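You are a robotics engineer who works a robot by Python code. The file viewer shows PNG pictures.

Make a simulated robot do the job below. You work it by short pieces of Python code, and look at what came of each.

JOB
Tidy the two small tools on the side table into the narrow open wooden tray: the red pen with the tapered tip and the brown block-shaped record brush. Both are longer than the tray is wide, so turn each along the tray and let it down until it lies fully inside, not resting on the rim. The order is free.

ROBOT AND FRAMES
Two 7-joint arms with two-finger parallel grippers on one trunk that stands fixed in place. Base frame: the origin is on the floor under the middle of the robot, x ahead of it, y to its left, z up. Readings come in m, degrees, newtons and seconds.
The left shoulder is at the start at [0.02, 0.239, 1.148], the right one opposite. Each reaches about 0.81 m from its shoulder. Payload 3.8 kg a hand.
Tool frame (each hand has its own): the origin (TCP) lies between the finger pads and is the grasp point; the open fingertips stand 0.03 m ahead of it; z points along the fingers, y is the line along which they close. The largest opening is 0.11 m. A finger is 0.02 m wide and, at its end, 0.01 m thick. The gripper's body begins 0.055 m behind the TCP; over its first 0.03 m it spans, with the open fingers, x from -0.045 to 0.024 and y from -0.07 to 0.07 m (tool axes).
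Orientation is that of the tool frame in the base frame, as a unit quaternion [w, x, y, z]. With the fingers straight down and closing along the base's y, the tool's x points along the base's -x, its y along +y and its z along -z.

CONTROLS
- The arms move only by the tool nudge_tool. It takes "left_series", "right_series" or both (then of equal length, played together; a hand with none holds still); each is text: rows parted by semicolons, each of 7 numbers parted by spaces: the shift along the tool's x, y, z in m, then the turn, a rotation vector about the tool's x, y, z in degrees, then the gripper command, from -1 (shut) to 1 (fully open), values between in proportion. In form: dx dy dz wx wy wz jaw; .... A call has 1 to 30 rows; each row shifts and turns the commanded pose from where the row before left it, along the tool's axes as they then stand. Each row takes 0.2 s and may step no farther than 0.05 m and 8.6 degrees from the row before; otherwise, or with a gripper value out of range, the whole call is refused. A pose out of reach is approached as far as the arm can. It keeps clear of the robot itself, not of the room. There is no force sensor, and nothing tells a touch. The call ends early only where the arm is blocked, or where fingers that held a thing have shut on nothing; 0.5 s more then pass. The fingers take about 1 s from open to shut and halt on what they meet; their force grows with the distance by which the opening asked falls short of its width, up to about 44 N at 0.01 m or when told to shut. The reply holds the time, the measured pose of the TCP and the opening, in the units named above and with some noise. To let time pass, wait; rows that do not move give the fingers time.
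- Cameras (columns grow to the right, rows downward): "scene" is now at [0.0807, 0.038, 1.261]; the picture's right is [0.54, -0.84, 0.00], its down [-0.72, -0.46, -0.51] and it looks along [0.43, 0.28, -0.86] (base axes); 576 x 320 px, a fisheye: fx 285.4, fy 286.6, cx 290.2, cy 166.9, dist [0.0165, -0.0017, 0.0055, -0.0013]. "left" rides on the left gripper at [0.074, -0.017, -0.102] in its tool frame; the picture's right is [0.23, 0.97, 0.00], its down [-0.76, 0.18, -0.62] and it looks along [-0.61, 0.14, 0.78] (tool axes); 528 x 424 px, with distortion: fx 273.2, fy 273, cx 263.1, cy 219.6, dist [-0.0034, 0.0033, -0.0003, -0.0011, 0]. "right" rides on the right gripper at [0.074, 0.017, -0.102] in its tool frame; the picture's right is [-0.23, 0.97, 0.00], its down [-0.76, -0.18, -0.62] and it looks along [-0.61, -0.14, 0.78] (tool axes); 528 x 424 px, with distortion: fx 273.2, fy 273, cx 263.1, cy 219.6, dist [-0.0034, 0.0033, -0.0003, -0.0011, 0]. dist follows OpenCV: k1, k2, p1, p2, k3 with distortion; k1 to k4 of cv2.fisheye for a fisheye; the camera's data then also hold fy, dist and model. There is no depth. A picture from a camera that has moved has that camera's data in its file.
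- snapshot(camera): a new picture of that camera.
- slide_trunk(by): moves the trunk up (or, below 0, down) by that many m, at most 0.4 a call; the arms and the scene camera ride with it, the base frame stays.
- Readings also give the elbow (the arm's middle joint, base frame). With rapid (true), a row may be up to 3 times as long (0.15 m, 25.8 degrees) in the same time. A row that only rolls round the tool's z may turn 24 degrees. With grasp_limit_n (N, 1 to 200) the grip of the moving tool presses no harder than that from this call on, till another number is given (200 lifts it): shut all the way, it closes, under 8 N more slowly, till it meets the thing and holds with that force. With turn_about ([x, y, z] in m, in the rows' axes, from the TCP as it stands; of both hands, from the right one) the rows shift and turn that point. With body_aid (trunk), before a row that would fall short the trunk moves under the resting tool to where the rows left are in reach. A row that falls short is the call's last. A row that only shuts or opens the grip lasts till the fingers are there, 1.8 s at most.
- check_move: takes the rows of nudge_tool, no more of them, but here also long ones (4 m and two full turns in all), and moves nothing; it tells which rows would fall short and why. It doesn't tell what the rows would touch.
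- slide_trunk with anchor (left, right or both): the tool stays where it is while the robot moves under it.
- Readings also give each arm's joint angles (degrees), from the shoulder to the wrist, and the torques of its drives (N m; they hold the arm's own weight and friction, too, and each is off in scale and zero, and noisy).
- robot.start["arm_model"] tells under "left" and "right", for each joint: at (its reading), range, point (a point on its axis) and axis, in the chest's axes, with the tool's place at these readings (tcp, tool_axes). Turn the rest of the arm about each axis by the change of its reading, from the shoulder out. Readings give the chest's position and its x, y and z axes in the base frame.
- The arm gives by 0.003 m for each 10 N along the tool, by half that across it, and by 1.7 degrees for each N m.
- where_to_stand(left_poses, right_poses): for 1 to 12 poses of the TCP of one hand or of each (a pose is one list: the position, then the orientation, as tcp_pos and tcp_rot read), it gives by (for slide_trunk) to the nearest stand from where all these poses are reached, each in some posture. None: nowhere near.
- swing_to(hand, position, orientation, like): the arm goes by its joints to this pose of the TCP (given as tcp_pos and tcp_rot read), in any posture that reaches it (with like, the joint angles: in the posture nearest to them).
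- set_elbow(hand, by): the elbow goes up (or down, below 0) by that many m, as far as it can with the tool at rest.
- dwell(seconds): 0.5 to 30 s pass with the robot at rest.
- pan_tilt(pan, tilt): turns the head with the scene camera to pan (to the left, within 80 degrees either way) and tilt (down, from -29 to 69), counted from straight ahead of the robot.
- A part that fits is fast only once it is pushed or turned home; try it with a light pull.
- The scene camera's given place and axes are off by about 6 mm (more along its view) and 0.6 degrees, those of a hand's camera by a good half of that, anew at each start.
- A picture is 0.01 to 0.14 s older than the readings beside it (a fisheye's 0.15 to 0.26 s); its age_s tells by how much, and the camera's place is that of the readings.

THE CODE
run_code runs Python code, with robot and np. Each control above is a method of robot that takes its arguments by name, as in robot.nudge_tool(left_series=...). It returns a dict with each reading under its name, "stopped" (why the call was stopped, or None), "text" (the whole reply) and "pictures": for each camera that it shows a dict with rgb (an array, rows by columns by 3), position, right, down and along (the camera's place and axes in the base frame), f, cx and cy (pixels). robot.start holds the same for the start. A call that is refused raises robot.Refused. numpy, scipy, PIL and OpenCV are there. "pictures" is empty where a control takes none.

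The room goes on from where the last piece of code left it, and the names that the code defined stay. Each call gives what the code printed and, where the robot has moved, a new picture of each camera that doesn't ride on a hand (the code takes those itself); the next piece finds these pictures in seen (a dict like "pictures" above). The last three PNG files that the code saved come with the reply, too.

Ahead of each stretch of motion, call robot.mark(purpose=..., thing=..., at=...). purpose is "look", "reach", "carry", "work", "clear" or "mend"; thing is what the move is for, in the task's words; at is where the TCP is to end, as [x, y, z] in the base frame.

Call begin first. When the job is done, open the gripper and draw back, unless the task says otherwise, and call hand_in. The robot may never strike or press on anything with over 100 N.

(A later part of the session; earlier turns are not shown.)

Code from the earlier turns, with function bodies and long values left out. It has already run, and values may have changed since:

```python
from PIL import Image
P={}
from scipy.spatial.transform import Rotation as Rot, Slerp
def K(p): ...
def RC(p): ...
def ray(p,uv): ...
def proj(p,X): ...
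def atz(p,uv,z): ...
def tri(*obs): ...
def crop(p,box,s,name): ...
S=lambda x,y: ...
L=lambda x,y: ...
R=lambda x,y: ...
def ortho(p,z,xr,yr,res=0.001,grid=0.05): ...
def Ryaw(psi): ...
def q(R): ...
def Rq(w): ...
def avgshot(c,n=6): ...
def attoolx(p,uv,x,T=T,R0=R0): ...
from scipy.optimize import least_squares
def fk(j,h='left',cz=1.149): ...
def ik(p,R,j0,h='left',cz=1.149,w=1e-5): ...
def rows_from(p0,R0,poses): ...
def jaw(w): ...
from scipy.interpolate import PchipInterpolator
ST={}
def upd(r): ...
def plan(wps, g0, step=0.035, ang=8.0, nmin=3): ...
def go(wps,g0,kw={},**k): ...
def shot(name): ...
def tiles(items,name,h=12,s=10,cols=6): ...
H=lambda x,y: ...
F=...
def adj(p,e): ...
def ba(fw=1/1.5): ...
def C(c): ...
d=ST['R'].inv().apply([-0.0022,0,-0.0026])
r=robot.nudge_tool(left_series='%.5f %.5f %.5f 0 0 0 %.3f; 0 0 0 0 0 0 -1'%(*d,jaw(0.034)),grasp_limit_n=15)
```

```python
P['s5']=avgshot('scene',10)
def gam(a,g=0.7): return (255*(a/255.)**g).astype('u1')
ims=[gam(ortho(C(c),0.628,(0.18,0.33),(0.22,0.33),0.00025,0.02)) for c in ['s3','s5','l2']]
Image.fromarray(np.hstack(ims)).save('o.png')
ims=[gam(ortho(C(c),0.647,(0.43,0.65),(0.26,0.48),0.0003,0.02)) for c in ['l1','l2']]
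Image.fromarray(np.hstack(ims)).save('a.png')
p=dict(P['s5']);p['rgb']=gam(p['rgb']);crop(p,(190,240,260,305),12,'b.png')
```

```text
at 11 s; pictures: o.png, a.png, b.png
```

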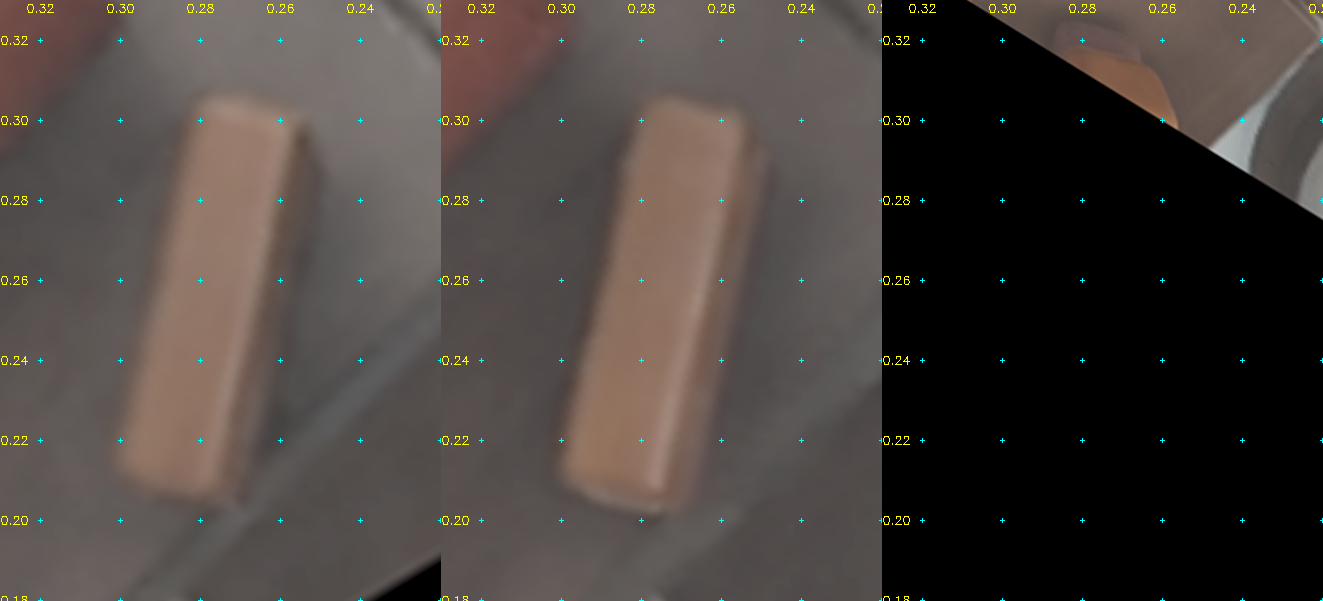

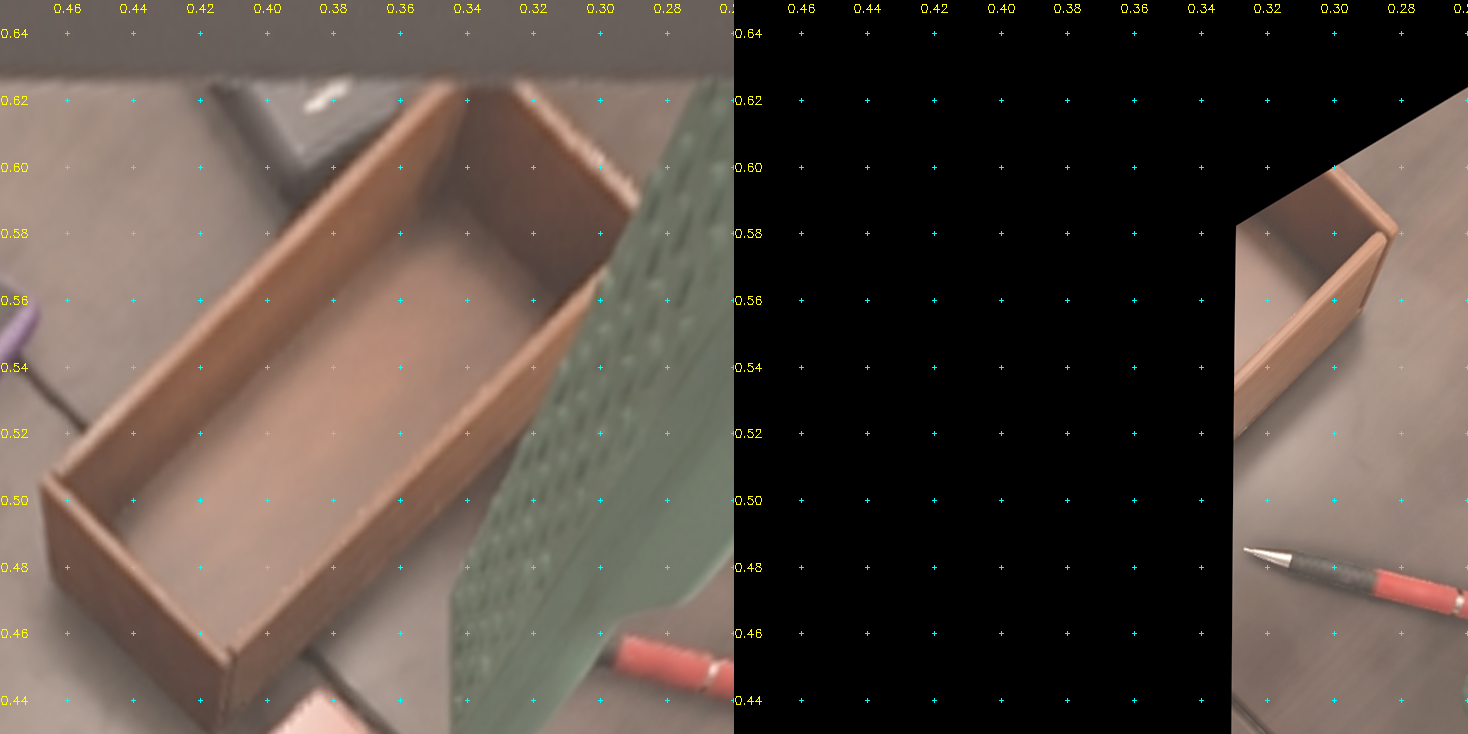

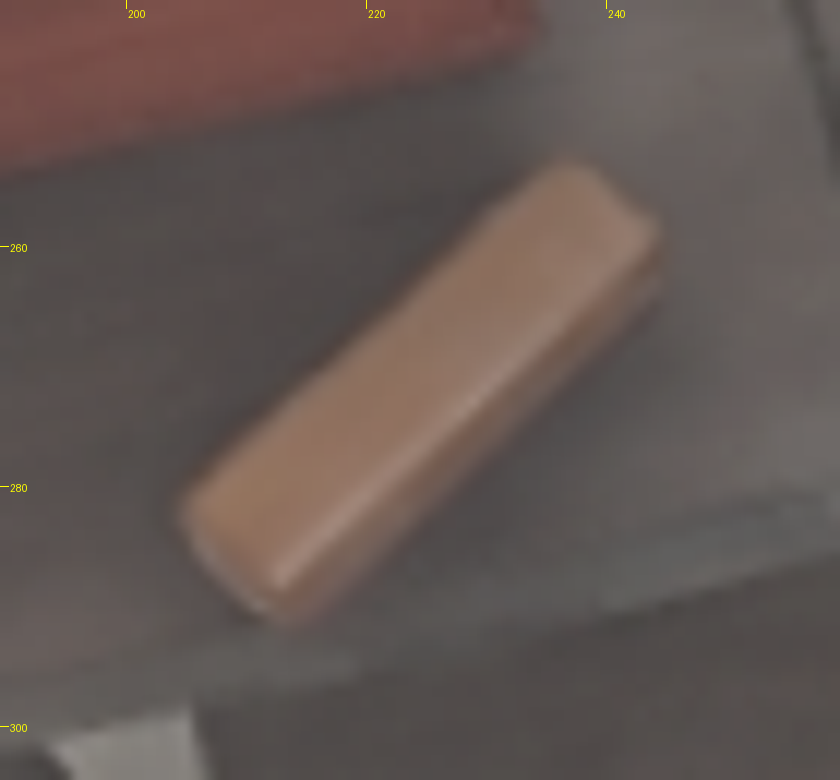

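```python
def Rt(psi,t): return Ryaw(psi)*Rot.from_euler('x',t,degrees=True)
CMD={'p':np.array([0.4715,0.2575,0.6342]),'R':ST['R'],'psi':ST['psi'],'t':0,'g':-1}
def plan(wps,step=0.035,ang=7.8,nmin=3):
    A=np.array([[*CMD['p'],CMD['psi'],CMD['t'],CMD['g']]]+[list(w) for w in wps],float)
    d=np.maximum(np.linalg.norm(np.diff(A[:,:3],axis=0),axis=1)/step,np.linalg.norm(np.diff(A[:,3:5],axis=0),axis=1)/ang)+1e-6
    s=np.r_[0,np.cumsum(d)];f=PchipInterpolator(s/s[-1],A)
    for n in range(nmin,31):
        v=np.minimum(1,np.minimum(np.arange(1,n+1),np.arange(n,0,-1))/2.5);u=np.r_[0,np.cumsum(v)/v.sum()];B=f(u)
        if np.linalg.norm(np.diff(B[:,:3],axis=0),axis=1).max()<=step*1.05 and np.linalg.norm(np.diff(B[:,3:5],axis=0),axis=1).max()<=ang*1.05:break
    return rows_from(CMD['p'],CMD['R'],[(b[:3],Rt(b[3],b[4]),np.clip(b[5],-1,1)) for b in B[1:]]),B
def go(wps,kw={},**k):
    s,B=plan(wps,**k);c=robot.check_move(left_series=s)['text']
    if 'every row is in reach' not in c: print(c);raise RuntimeError('reach')
    r=robot.nudge_tool(left_series=s,**kw);b=B[-1]
    CMD.update(p=b[:3],R=Rt(b[3],b[4]),psi=b[3],t=b[4],g=b[5]);print(len(B)-1,'rows');upd(r);print('err',(ST['p']-CMD['p']).round(4));return r
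robot.mark(purpose='carry',thing='red pen',at=[0.550,0.382,0.641])
W=[(0.4715,0.2575,0.672,-103.65,0,-1),(0.495,0.295,0.708,-85,-3,-1),(0.550,0.382,0.697,-45,-10,-1)]
print(plan(W,step=0.025)[1].round(3))
go(W,step=0.025);shot('l5')
```

```text
[[ 4.72000e-01  2.58000e-01  6.34000e-01 -1.03647e+02  0.00000e+00
  -1.00000e+00]
 [ 4.72000e-01  2.58000e-01  6.43000e-01 -1.03648e+02  0.00000e+00
  -1.00000e+00]
 [ 4.72000e-01  2.58000e-01  6.60000e-01 -1.03650e+02  0.00000e+00
  -1.00000e+00]
 [ 4.72000e-01  2.58000e-01  6.77000e-01 -1.03267e+02 -6.00000e-02
  -1.00000e+00]
 [ 4.78000e-01  2.68000e-01  6.93000e-01 -9.81240e+01 -8.77000e-01
  -1.00000e+00]
 [ 4.88000e-01  2.84000e-01  7.05000e-01 -9.01410e+01 -2.15800e+00
  -1.00000e+00]
 [ 4.97000e-01  2.99000e-01  7.08000e-01 -8.31900e+01 -3.30200e+00
  -1.00000e+00]
 [ 5.06000e-01  3.12000e-01  7.08000e-01 -7.70230e+01 -4.34200e+00
  -1.00000e+00]
 [ 5.14000e-01  3.25000e-01  7.08000e-01 -7.08590e+01 -5.39500e+00
  -1.00000e+00]
 [ 5.22000e-01  3.38000e-01  7.07000e-01 -6.46980e+01 -6.46300e+00
  -1.00000e+00]
 [ 5.31000e-01  3.52000e-01  7.05000e-01 -5.85390e+01 -7.54800e+00
  -1.00000e+00]
 [ 5.39000e-01  3.65000e-01  7.02000e-01 -5.23830e+01 -8.65100e+00
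  -1.00000e+00]
 [ 5.46000e-01  3.76000e-01  6.99000e-01 -4.74600e+01 -9.54700e+00
  -1.00000e+00]
 [ 5.50000e-01  3.82000e-01  6.97000e-01 -4.50000e+01 -1.00000e+01
  -1.00000e+00]]
13 rows
t 14.4 stopped None pos [0.5489 0.3845 0.6955] ypr [-45.02  -0.36  10.21] w 0.0089 j [48.3, 38.3, -45.7, 67.6, 46.5, -85.5, -28.2] tq [15.35, 5.38, 3.97, 2.83, -0.25, 0.1, 0.02] chest [0.0003, 0.0005, 1.059]
err [-0.0011  0.0025 -0.0015]
at 14 s; pictures: scene, l5.png
```

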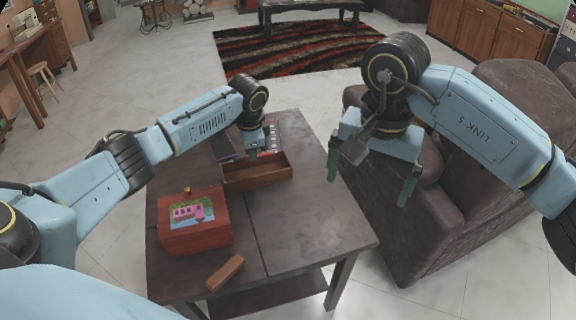

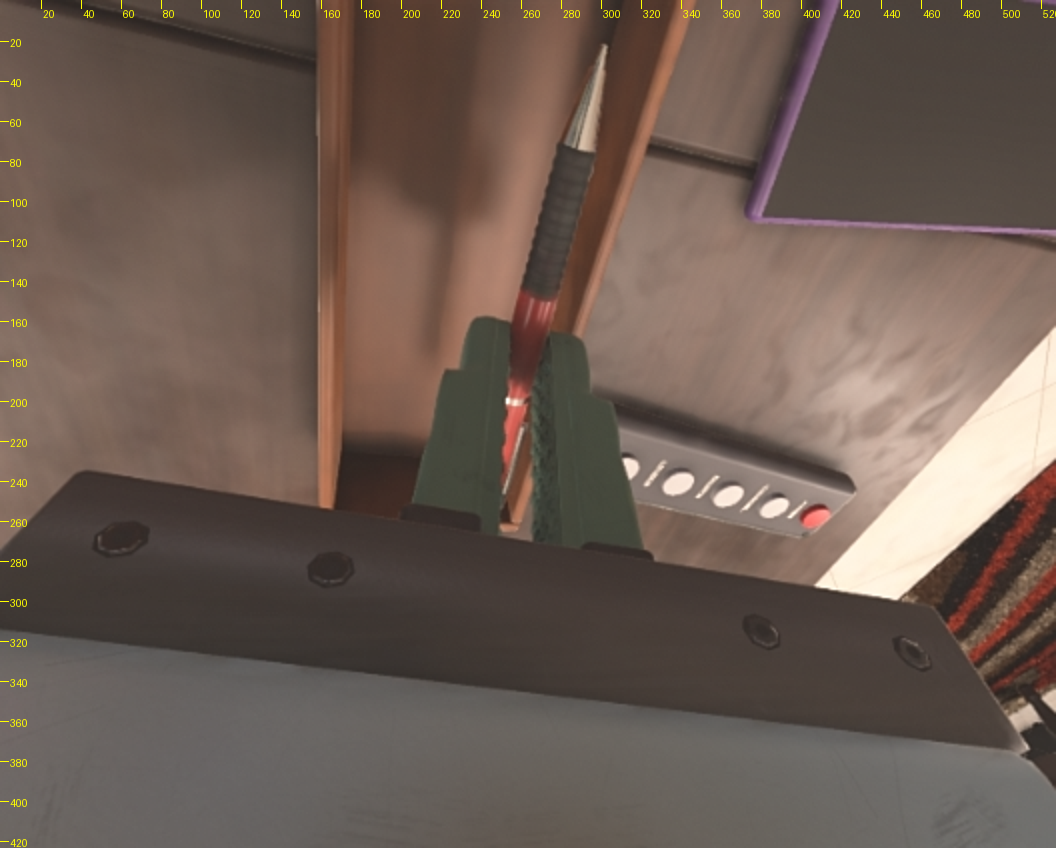

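```python
TC=np.array([0.5435,0.3755,0]);U=np.array([1,-1,0])/2**.5;N=np.array([1,1,0])/2**.5
def tr(X): X=np.array(X)-TC;return (np.array([X@U,X@N,X[2]])*1e3).round(1)
def wt(u,n,z): return TC+U*u+N*n+[0,0,z]
c=C('l5')
for z in [0.645,0.649]:
    print(z)
    for nm,uv in [('near out',(317,20)),('near out',(319,490)),('far out',(694,10)),('far out',(586,325)),('far in',(676,10)),('far in',(574,325)),('end in',(503,523))]:
        print(nm,tr(atz(c,H(*uv),z)))
for z in [0.604,0.608,0.612]:
    print(z,[ (nm,tr(atz(c,H(*uv),z))) for nm,uv in [('floor near',(354,20)),('floor near corner',(342,449)),('floor far',(587,10))]])
print('pen',tr(ST['p']+ST['R'].apply([0,0,.026])),'tcp',tr(ST['p']))
p=dict(c);p['rgb']=gam(p['rgb']);crop(p,(140,0,360,280),5,'b.png')
for k in ['left','l1']:
    print(k,[tr(atz(C(k),F[n][k],0.647)) for n in ['tFL','tFR'] if k in F[n]])
print(tr([0.580,0.2823,0.647]))
```

```text
0.645
near out [-61.8 -40.6 645. ]
near out [ 77.2 -41.1 645. ]
far out [-81.8  38.9 645. ]
far out [ -1.7  38.1 645. ]
far in [-80.8  34.8 645. ]
far in [ -1.1  34.2 645. ]
end in [ 92.6  30.8 645. ]
0.649
near out [-62.2 -40.2 649. ]
near out [ 73.  -40.6 649. ]
far out [-81.6  37.2 649. ]
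far out [ -3.7  36.4 649. ]
far in [-80.7  33.2 649. ]
far in [ -3.1  32.7 649. ]
end in [ 88.   29.3 649. ]
0.604 [('floor near', array([-60.1, -35.9, 604. ])), ('floor near corner', array([ 93.3, -36.1, 604. ])), ('floor far', array([-76.4,  25.7, 604. ]))]
0.608 [('floor near', array([-60.5, -35.7, 608. ])), ('floor near corner', array([ 89.7, -35.9, 608. ])), ('floor far', array([-76.4,  24.6, 608. ]))]
0.612 [('floor near', array([-60.8, -35.4, 612. ])), ('floor near corner', array([ 86.1, -35.6, 612. ])), ('floor far', array([-76.4,  23.6, 612. ]))]
pen [ -2.4  14.8 669.9] tcp [ -2.5  10.2 695.5]
left [array([-91.1,  37.4, 647. ]), array([ 95.4,  38.7, 647. ])]
l1 [array([-91.6,  38. , 647. ])]
[ 91.7 -40.1 647. ]
at 14 s; pictures: b.png
```

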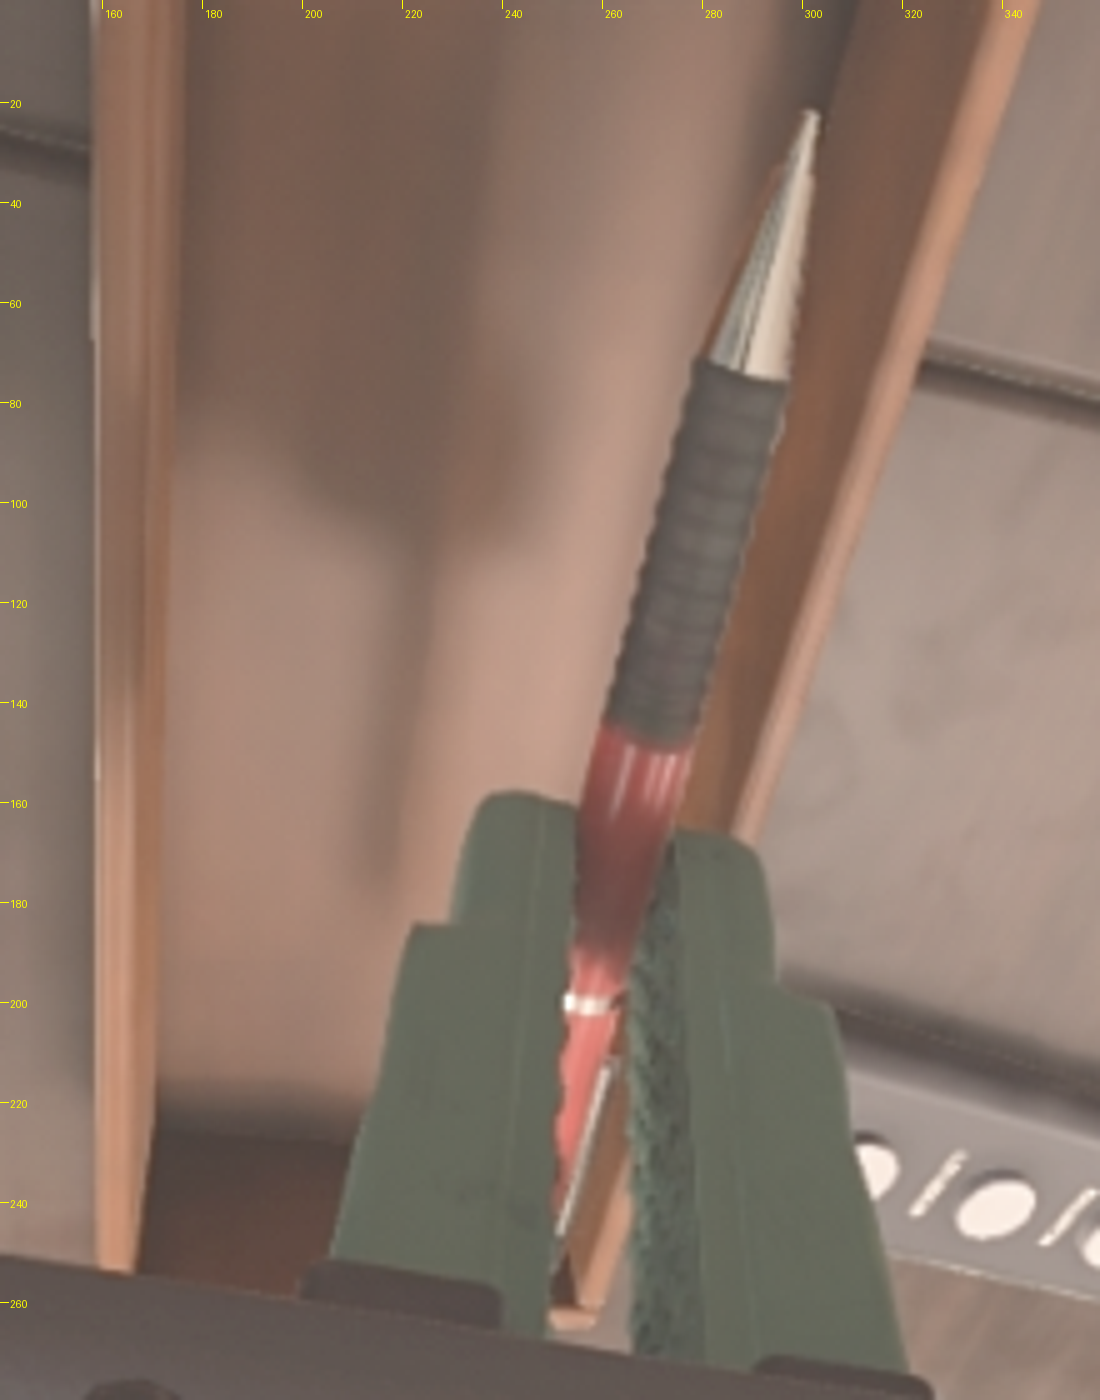

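```python
tg=wt(0.001,0.0078,0.6405)
robot.mark(purpose='carry',thing='red pen',at=tg.tolist())
go([(*tg,-45.2,-10,-1)],step=0.015);shot('l6')
print('pen',tr(ST['p']+ST['R'].apply([0,0,.026])),'tcp',tr(ST['p']))
```

```text
6 rows
t 16.0 stopped None pos [0.5493 0.3809 0.6396] ypr [-45.13  -0.4   10.11] w 0.0089 j [45.9, 34.3, -46.9, 59.4, 44.2, -77.9, -30.2] tq [15.01, 5.65, 3.55, 3.26, -0.21, 0.12, -0.04] chest [0.0002, 0.0006, 1.059]
err [-0.0004  0.0006 -0.0009]
pen [5.00e-01 1.25e+01 6.14e+02] tcp [3.000e-01 7.900e+00 6.396e+02]
at 16 s; pictures: scene, l6.png
```

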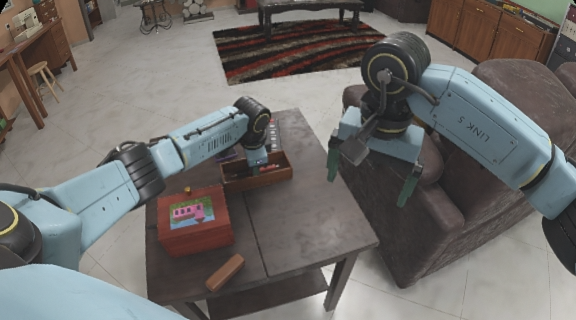

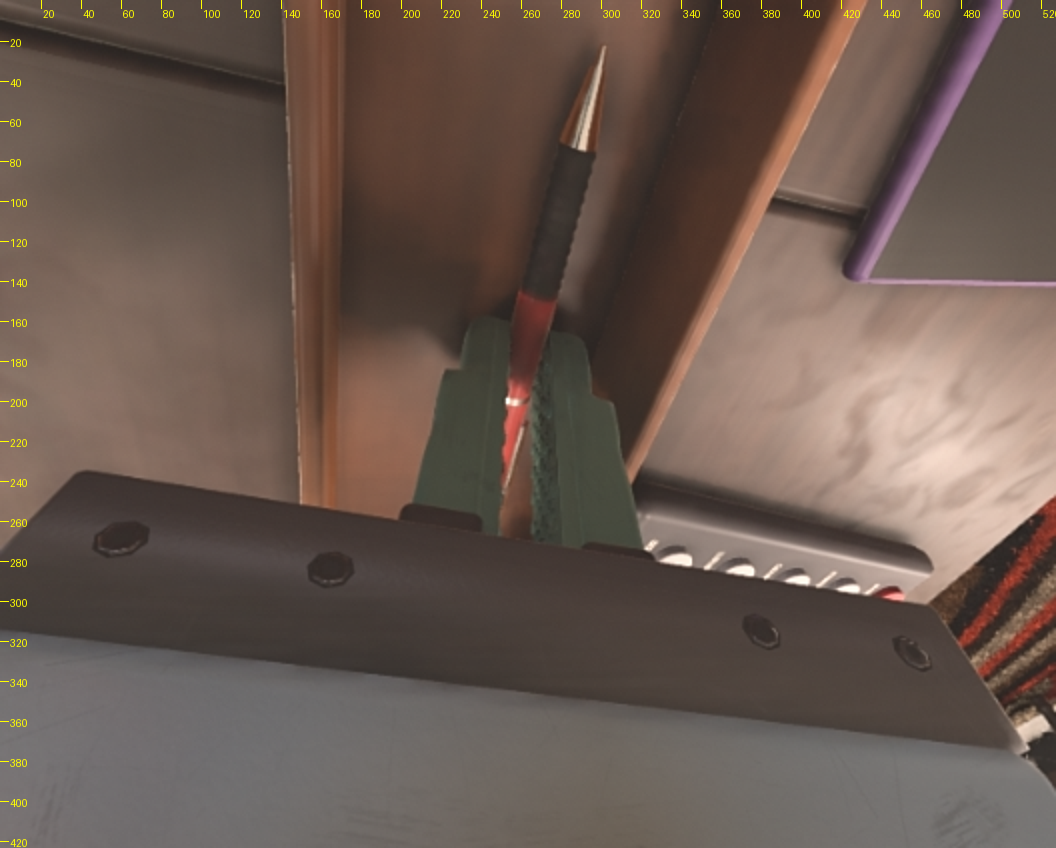

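```python
c=C('l6')
for z in [0.643,0.645,0.647,0.649]:
    print(z,[tr(atz(c,H(*uv),z))[1] for uv in [(864,5),(640,470),(838,5),(284,10),(301,490)]],[tr(atz(C('l5'),H(*uv),z))[1] for uv in [(694,10),(586,325),(676,10)]])
for z in [0.600,0.604,0.608,0.612]:
    print(z,[tr(atz(c,H(*uv),z))[1] for uv in [(710,5),(654,175),(618,280)]],'seam',tr(atz(c,H(100,40),z))[0],tr(atz(C('l5'),H(150,25),z))[0],tr(atz(c,H(820,207),z))[0],tr(atz(C('l5'),H(700,158),z))[0])
p=dict(c);p['rgb']=gam(p['rgb'],.55);crop(p,(200,0,440,260),4,'b.png')
```

```text
0.643 [np.float64(40.4), np.float64(40.8), np.float64(36.3), np.float64(-39.9), np.float64(-40.3)] [np.float64(39.8), np.float64(39.0), np.float64(35.6)]
0.645 [np.float64(39.0), np.float64(39.3), np.float64(34.9), np.float64(-39.6), np.float64(-40.0)] [np.float64(38.9), np.float64(38.1), np.float64(34.8)]
0.647 [np.float64(37.6), np.float64(37.9), np.float64(33.6), np.float64(-39.3), np.float64(-39.7)] [np.float64(38.1), np.float64(37.3), np.float64(34.0)]
0.649 [np.float64(36.2), np.float64(36.5), np.float64(32.3), np.float64(-39.0), np.float64(-39.3)] [np.float64(37.2), np.float64(36.4), np.float64(33.2)]
0.6 [np.float64(36.1), np.float64(36.8), np.float64(36.9)] seam -48.9 -47.2 -48.0 -47.1
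0.604 [np.float64(34.3), np.float64(34.9), np.float64(35.1)] seam -49.6 -47.8 -48.8 -47.7
0.608 [np.float64(32.5), np.float64(33.1), np.float64(33.3)] seam -50.3 -48.4 -49.5 -48.3
0.612 [np.float64(30.7), np.float64(31.3), np.float64(31.5)] seam -51.0 -49.0 -50.2 -48.9
at 16 s; pictures: b.png
```

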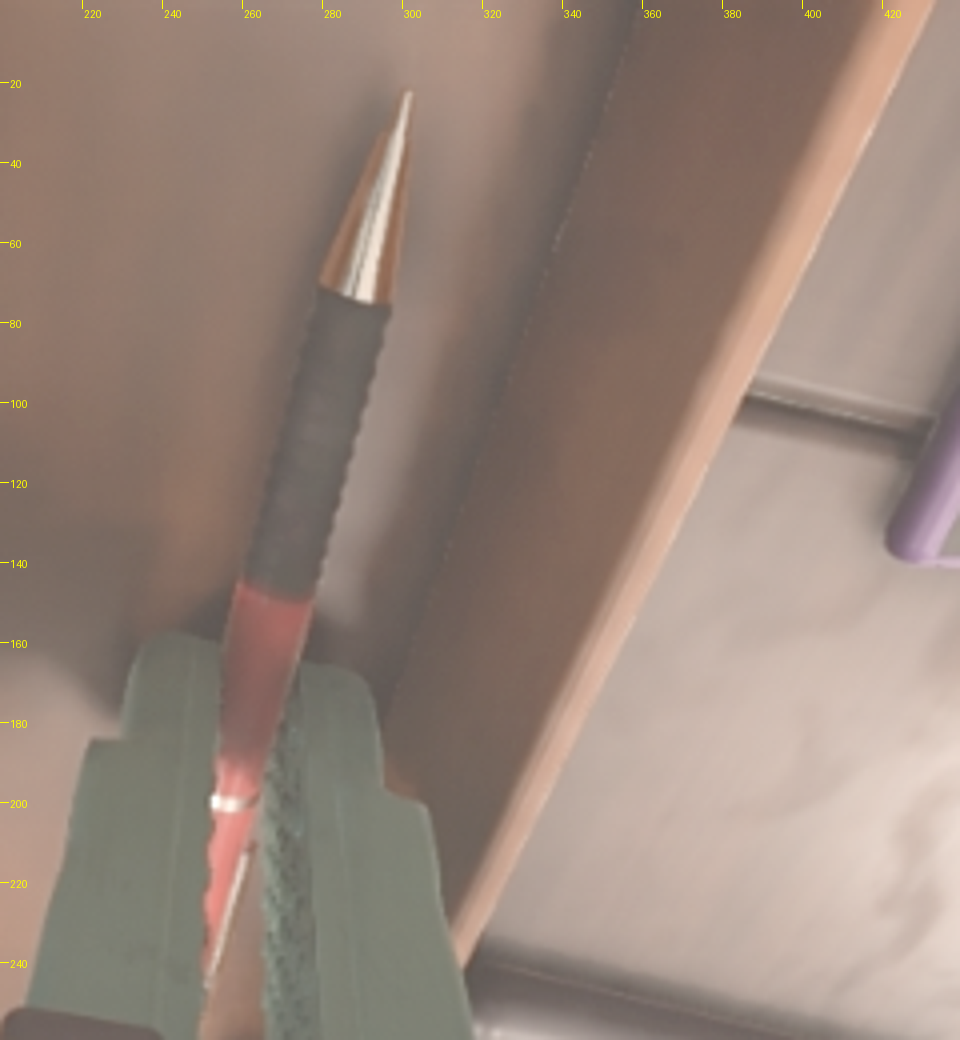

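```python
robot.mark(purpose='clear',thing='red pen',at=[0.547,0.378,0.70])
r=robot.nudge_tool(left_series='0 0 0 0 0 0 %.3f'%jaw(0.0165));CMD['g']=jaw(0.0165);upd(r);shot('l7')
```

```text
t 16.5 stopped None pos [0.5492 0.3808 0.6398] ypr [-45.12  -0.25  10.17] w 0.0168 j [45.9, 34.4, -46.9, 59.5, 44.2, -77.9, -30.2] tq [14.39, 6.31, 3.43, 2.96, -0.13, 0.09, -0.03] chest [0.0002, 0.0006, 1.059]
at 17 s; pictures: scene, l7.png
```

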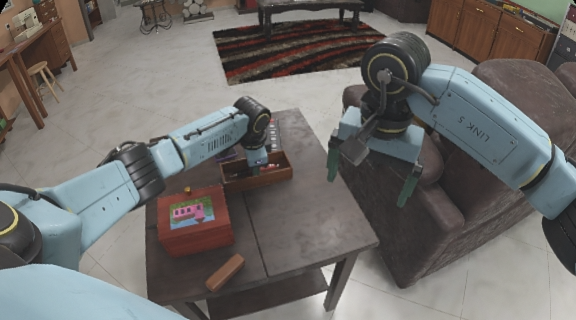

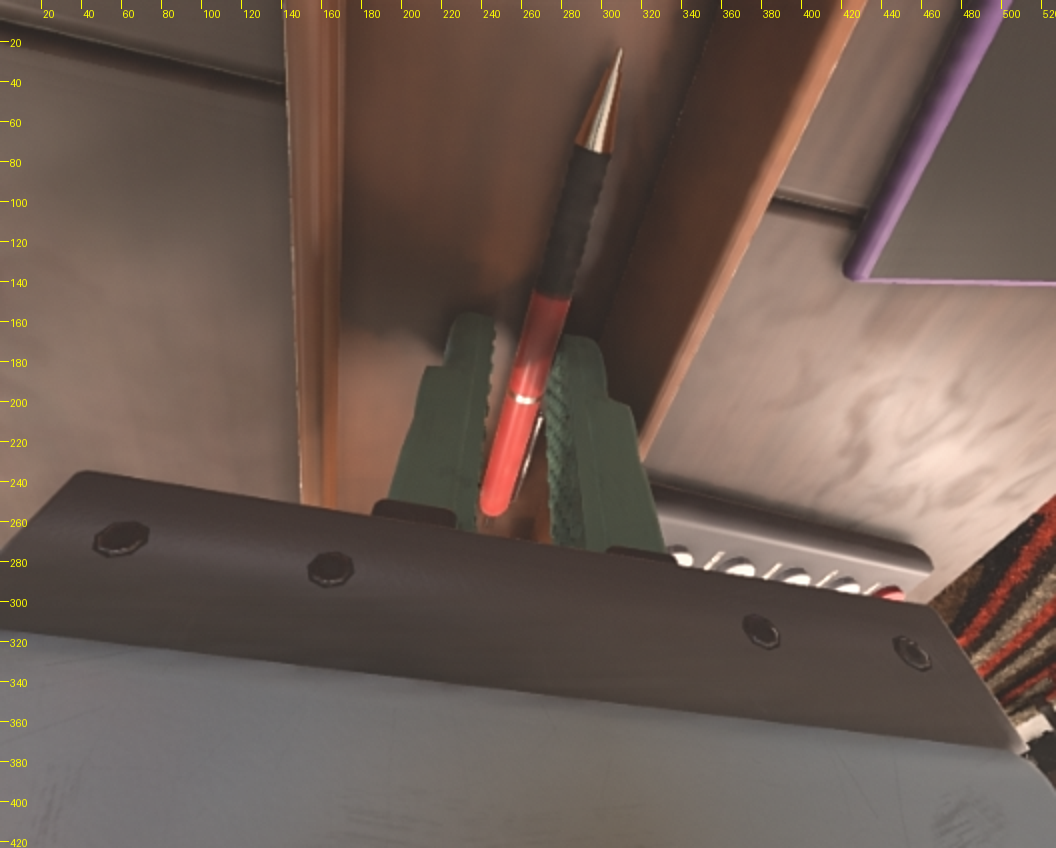

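```python
x,y,z=CMD['p']
robot.mark(purpose='clear',thing='red pen',at=[x,y,0.695])
go([(x,y,0.695,-45.2,-10,jaw(0.0165))],step=0.025);shot('l8')
robot.mark(purpose='reach',thing='brown block-shaped record brush',at=[0.2545,0.277,0.645])
W=[(0.50,0.335,0.738,-56,-6,jaw(0.04)),(0.37,0.265,0.745,-82,0,jaw(0.09)),(0.2545,0.276,0.71,-101.5,0,1)]
print(plan(W,step=0.04)[1].round(3).tolist())
go(W,step=0.04);shot('l9')
```

```text
4 rows
t 17.7 stopped None pos [0.5506 0.3792 0.6938] ypr [-45.26  -0.15  10.38] w 0.0168 j [48.6, 38.3, -47.1, 67.8, 47.0, -84.9, -27.4] tq [14.96, 5.67, 3.75, 2.31, -0.13, 0.08, -0.07] chest [0.0001, 0.0005, 1.0587]
err [ 0.0009 -0.0011 -0.0012]
[[0.55, 0.38, 0.695, -45.2, -10.0, -0.7], [0.542, 0.371, 0.706, -47.033, -9.213, -0.624], [0.524, 0.354, 0.725, -50.928, -7.687, -0.468], [0.499, 0.334, 0.738, -56.274, -5.918, -0.262], [0.469, 0.312, 0.741, -62.38, -4.014, -0.027], [0.437, 0.289, 0.743, -69.079, -2.058, 0.228], [0.402, 0.272, 0.745, -75.909, -0.554, 0.464], [0.368, 0.265, 0.745, -82.408, 0.0, 0.646], [0.333, 0.265, 0.74, -88.546, 0.0, 0.785], [0.298, 0.268, 0.729, -94.526, 0.0, 0.902], [0.269, 0.272, 0.716, -99.2, 0.0, 0.973], [0.254, 0.276, 0.71, -101.5, 0.0, 1.0]]
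11 rows
t 20.5 stopped None pos [0.2556 0.2774 0.7074] ypr [-1.0128e+02  5.0000e-02  4.8000e-01] w 0.1086 j [21.5, 67.1, -52.0, 136.3, 54.6, -87.0, -39.9] tq [6.46, 8.74, 3.22, 2.54, 0.01, -0.09, -0.05] chest [0.0002, 0.0005, 1.0587]
err [ 0.0011  0.0014 -0.0026]
at 20 s; pictures: scene, l8.png, l9.png
```

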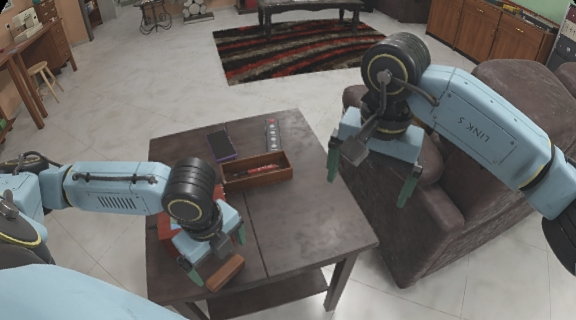

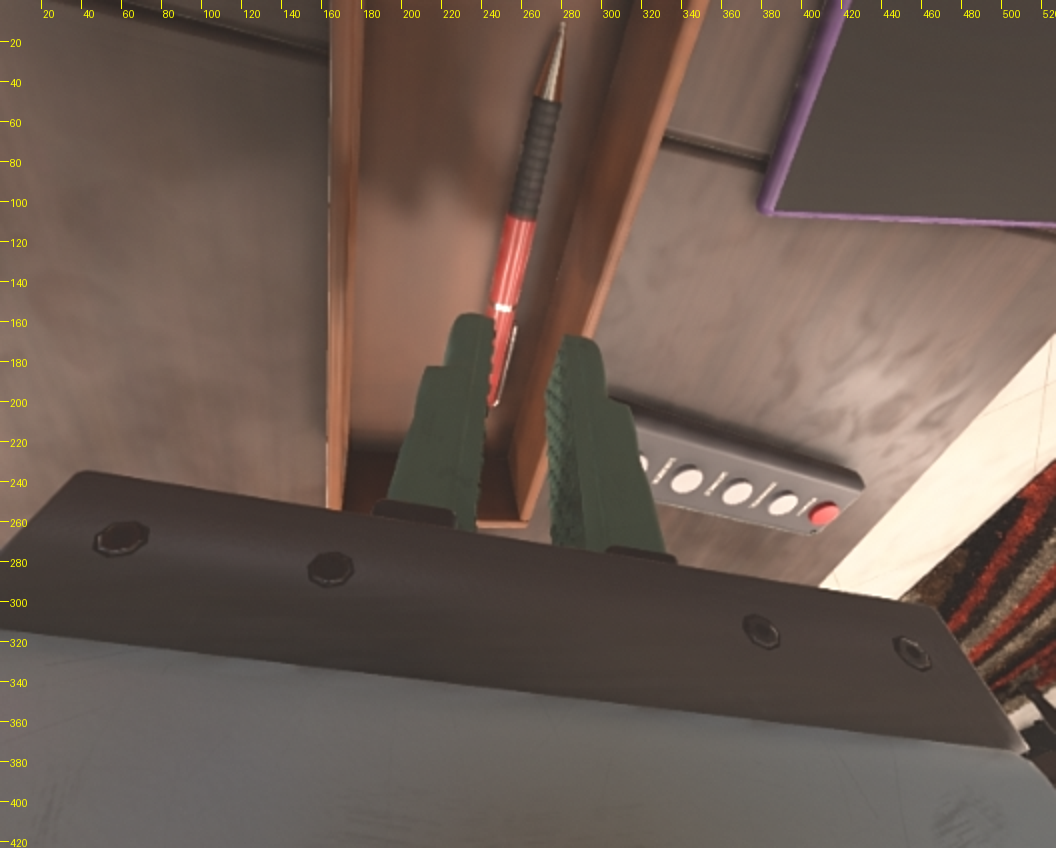

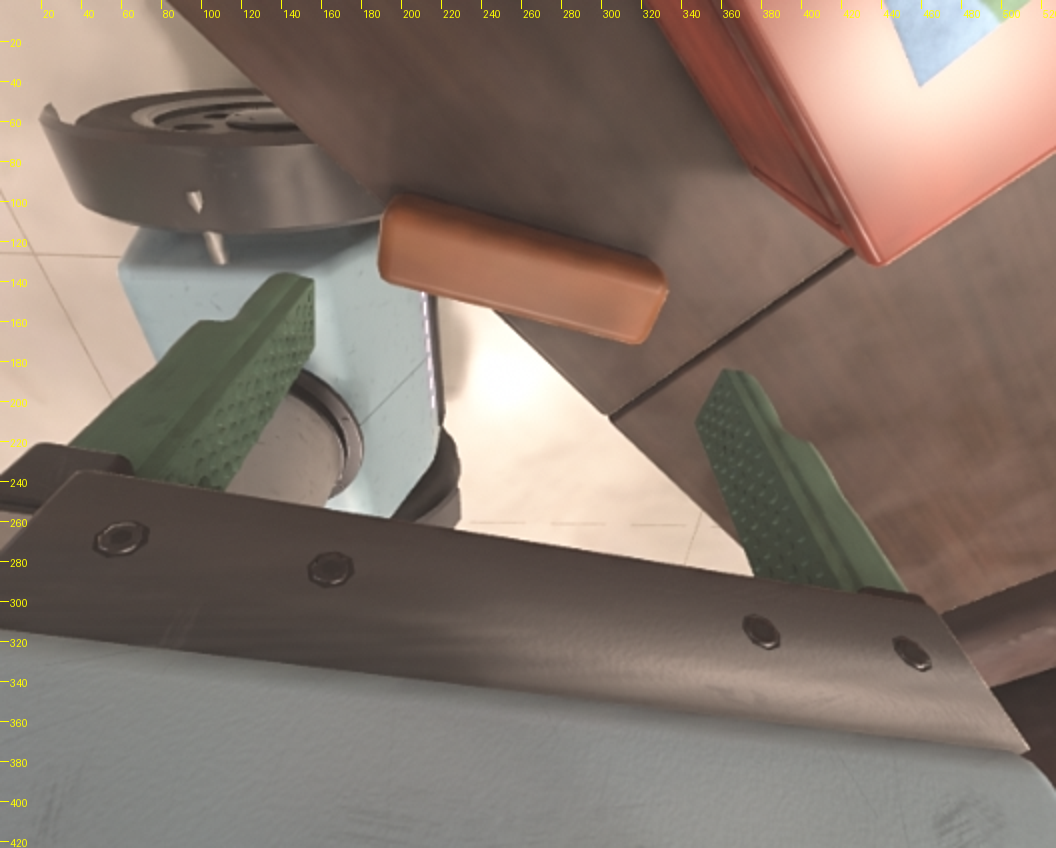

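```python
c=C('l9')
p=dict(c);p['rgb']=gam(p['rgb'],.7);crop(p,(175,80,350,185),7,'b.png')
ims=[gam(ortho(C(k),0.628,(0.18,0.33),(0.22,0.33),0.00025,0.02)) for k in ['l9','s5','l2']]
Image.fromarray(np.hstack(ims)).save('o.png')
p=dict(P['l2']);p['rgb']=gam(p['rgb'],.6);crop(p,(0,80,80,170),10,'a.png')
print('pen',[tr(atz(C('l8'),H(*uv),0.612)) for uv in [(563,22),(521,218),(504,308)]],[tr(atz(C('l7'),H(*uv),0.612)) for uv in [(621,48),(552,297),(522,398),(492,515)]])
print(tri((C('l9'),H(611,417)),(C('l2'),H(128,392)),(C('l3'),H(33,484))))
print(tri((C('l9'),H(921,87)),(C('left'),F['p1']['left']),(C('l1'),F['p1']['l1'])))
```

```text
pen [array([-71. ,  15.6, 612. ]), array([-18.8,  15.7, 612. ]), array([ 13.6,  16.6, 612. ])] [array([-69.7,  15.9, 612. ]), array([-17.1,  15.8, 612. ]), array([ 14.8,  15.1, 612. ]), array([ 65. ,  15.8, 612. ])]
(array([0.2976, 0.2003, 0.5995]), [[-0.1, -0.4], [0.9, 0.4], [-1.1, 0.2]])
(array([0.3312, 0.3414, 0.6819]), [[0.6, 2.2], [0.2, -0.3], [0.7, 0.0]])
at 20 s; pictures: b.png, o.png, a.png
```

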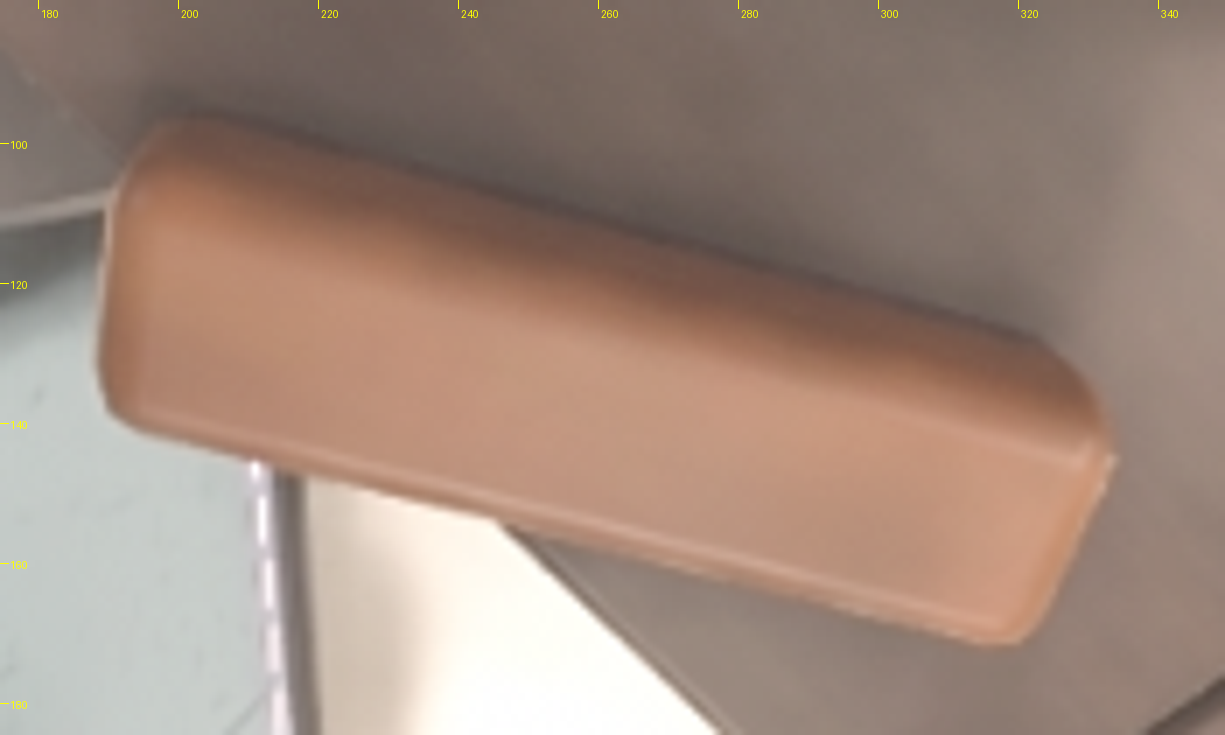

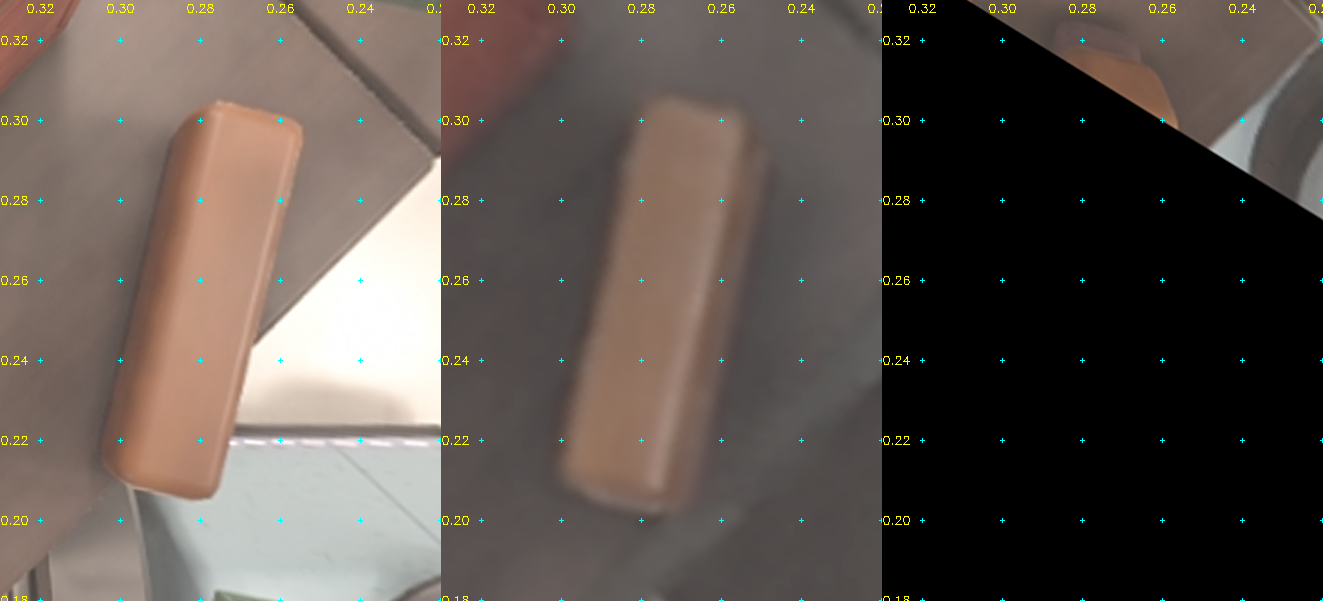

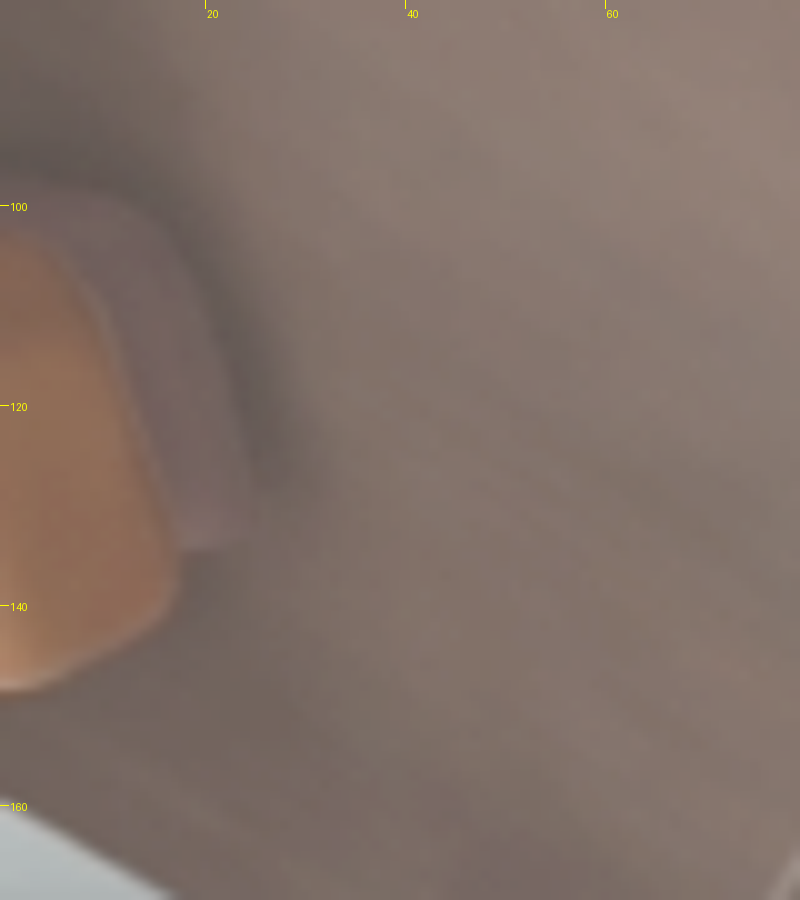

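```python
s9=[(175+x/7-.5,80+y/7-.5) for x,y in [(108,210),(102,290),(97,360),(105,410),(140,432),(250,460),(490,519),(750,585),(980,644),(1025,638),(1060,575),(1112,470),(1100,400),(1040,340),(800,272),(500,190),(230,122),(165,125),(125,175)]]
s2=[(x/10-.5,80+y/10-.5) for x,y in [(10,228),(60,250),(105,320),(145,450),(180,570),(160,622),(90,664),(20,690)]]
rays=[ray(C('l9'),u) for u in s9]+[ray(C('l2'),u) for u in s2]
def f(x):
    cx,cy,a,L_,W_,z0,z1,r=x;Rm=Rot.from_euler('z',a,degrees=True).as_matrix();out=[]
    for o,d in rays:
        zs=np.linspace(0.59,0.65,600);Q=(o+np.outer((zs-o[2])/d[2],d))*1e3-[cx,cy,(z0+z1)/2];Q=np.abs(Q@Rm)-(np.array([L_,W_,z1-z0])/2-r)
        out.append((np.linalg.norm(np.maximum(Q,0),axis=1)+np.minimum(Q.max(1),0)-r).min())
    return np.array(out)
s=least_squares(f,[254.5,279,-13,97,26,610,630,4],diff_step=1e-4);print(s.x.round(1),s.fun.round(1));BX=s.x
```

```text
[254.8 278.4 -13.3  98.7  27.4 609.4 632.8   5.7] [ 0.3  0.2  0.   0.2 -0.3 -0.2 -0.2 -0.   0.2  0.3 -0.3  0.1 -0.1  0.1
  0.3  0.2 -0.3 -0.5 -0.3 -0.   0.3  0.  -0.2 -0.3  0.3  0.4 -0.2]
at 20 s; pictures: none, as the robot has not moved
```

```python
robot.mark(purpose='reach',thing='brown block-shaped record brush',at=[0.2548,0.2784,0.644])
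go([(0.2546,0.2782,0.68,-103.3,0,1),(0.2546,0.2782,0.644,-103.3,0,1)],step=0.018);shot('l10')
```

```text
6 rows
t 22.1 stopped None pos [0.2556 0.2782 0.6418] ypr [-103.07   -0.14    0.18] w 0.1086 j [17.2, 63.3, -56.3, 127.3, 47.0, -79.7, -44.7] tq [5.44, 8.71, 3.08, 2.88, -0.07, 0.11, -0.11] chest [0.0002, 0.0005, 1.0587]
err [ 0.001   0.     -0.0022]
at 22 s; pictures: scene, l10.png
```

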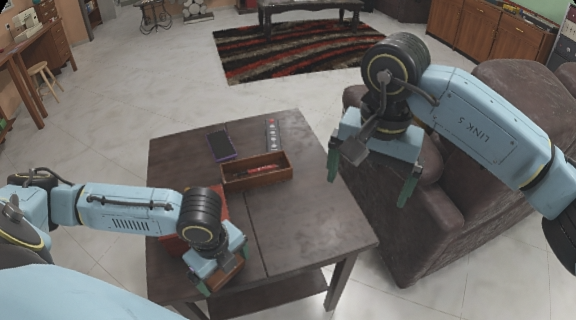

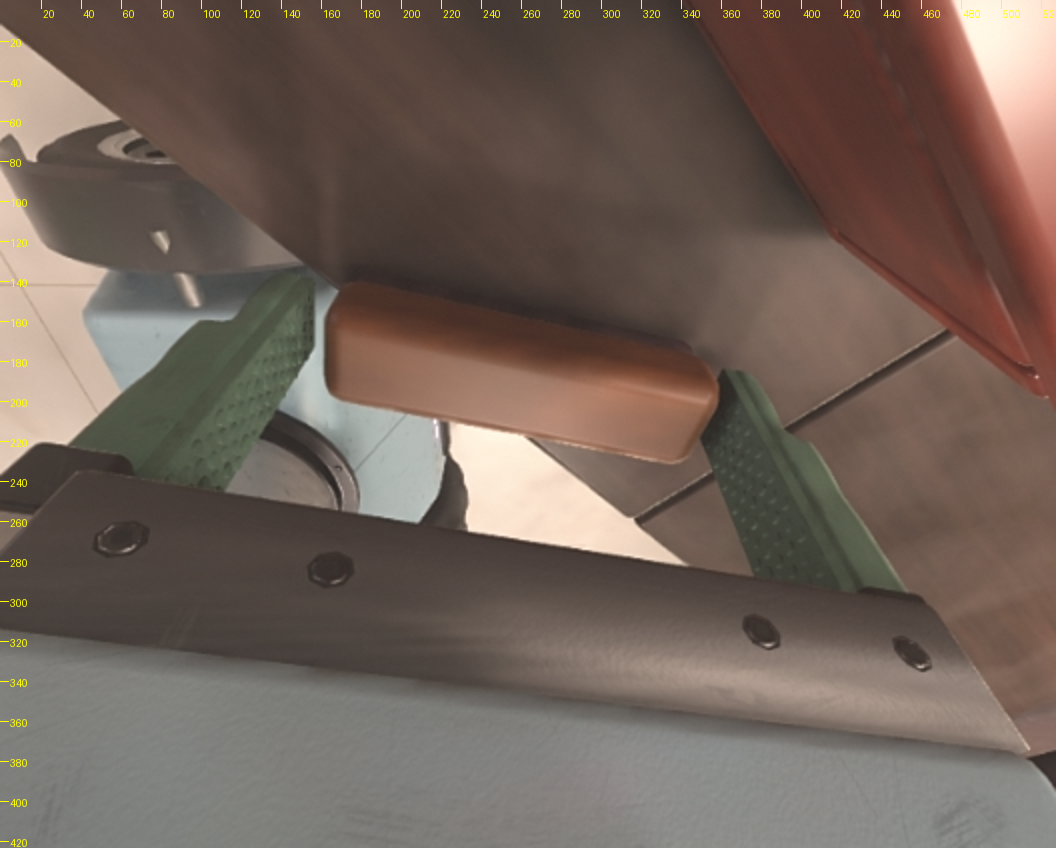

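```python
r=robot.nudge_tool(left_series='0 0 0 0 0 0 -1',grasp_limit_n=15);CMD['g']=-1;upd(r);shot('l11')
```

```text
t 23.1 stopped None pos [0.2556 0.2782 0.6416] ypr [-103.07   -0.14    0.18] w 0.0993 j [17.2, 63.3, -56.3, 127.3, 46.9, -79.7, -44.7] tq [5.77, 9.24, 3.03, 3.13, -0.03, 0.01, -0.06] chest [0.0002, 0.0005, 1.0587]
at 23 s; pictures: scene, l11.png
```

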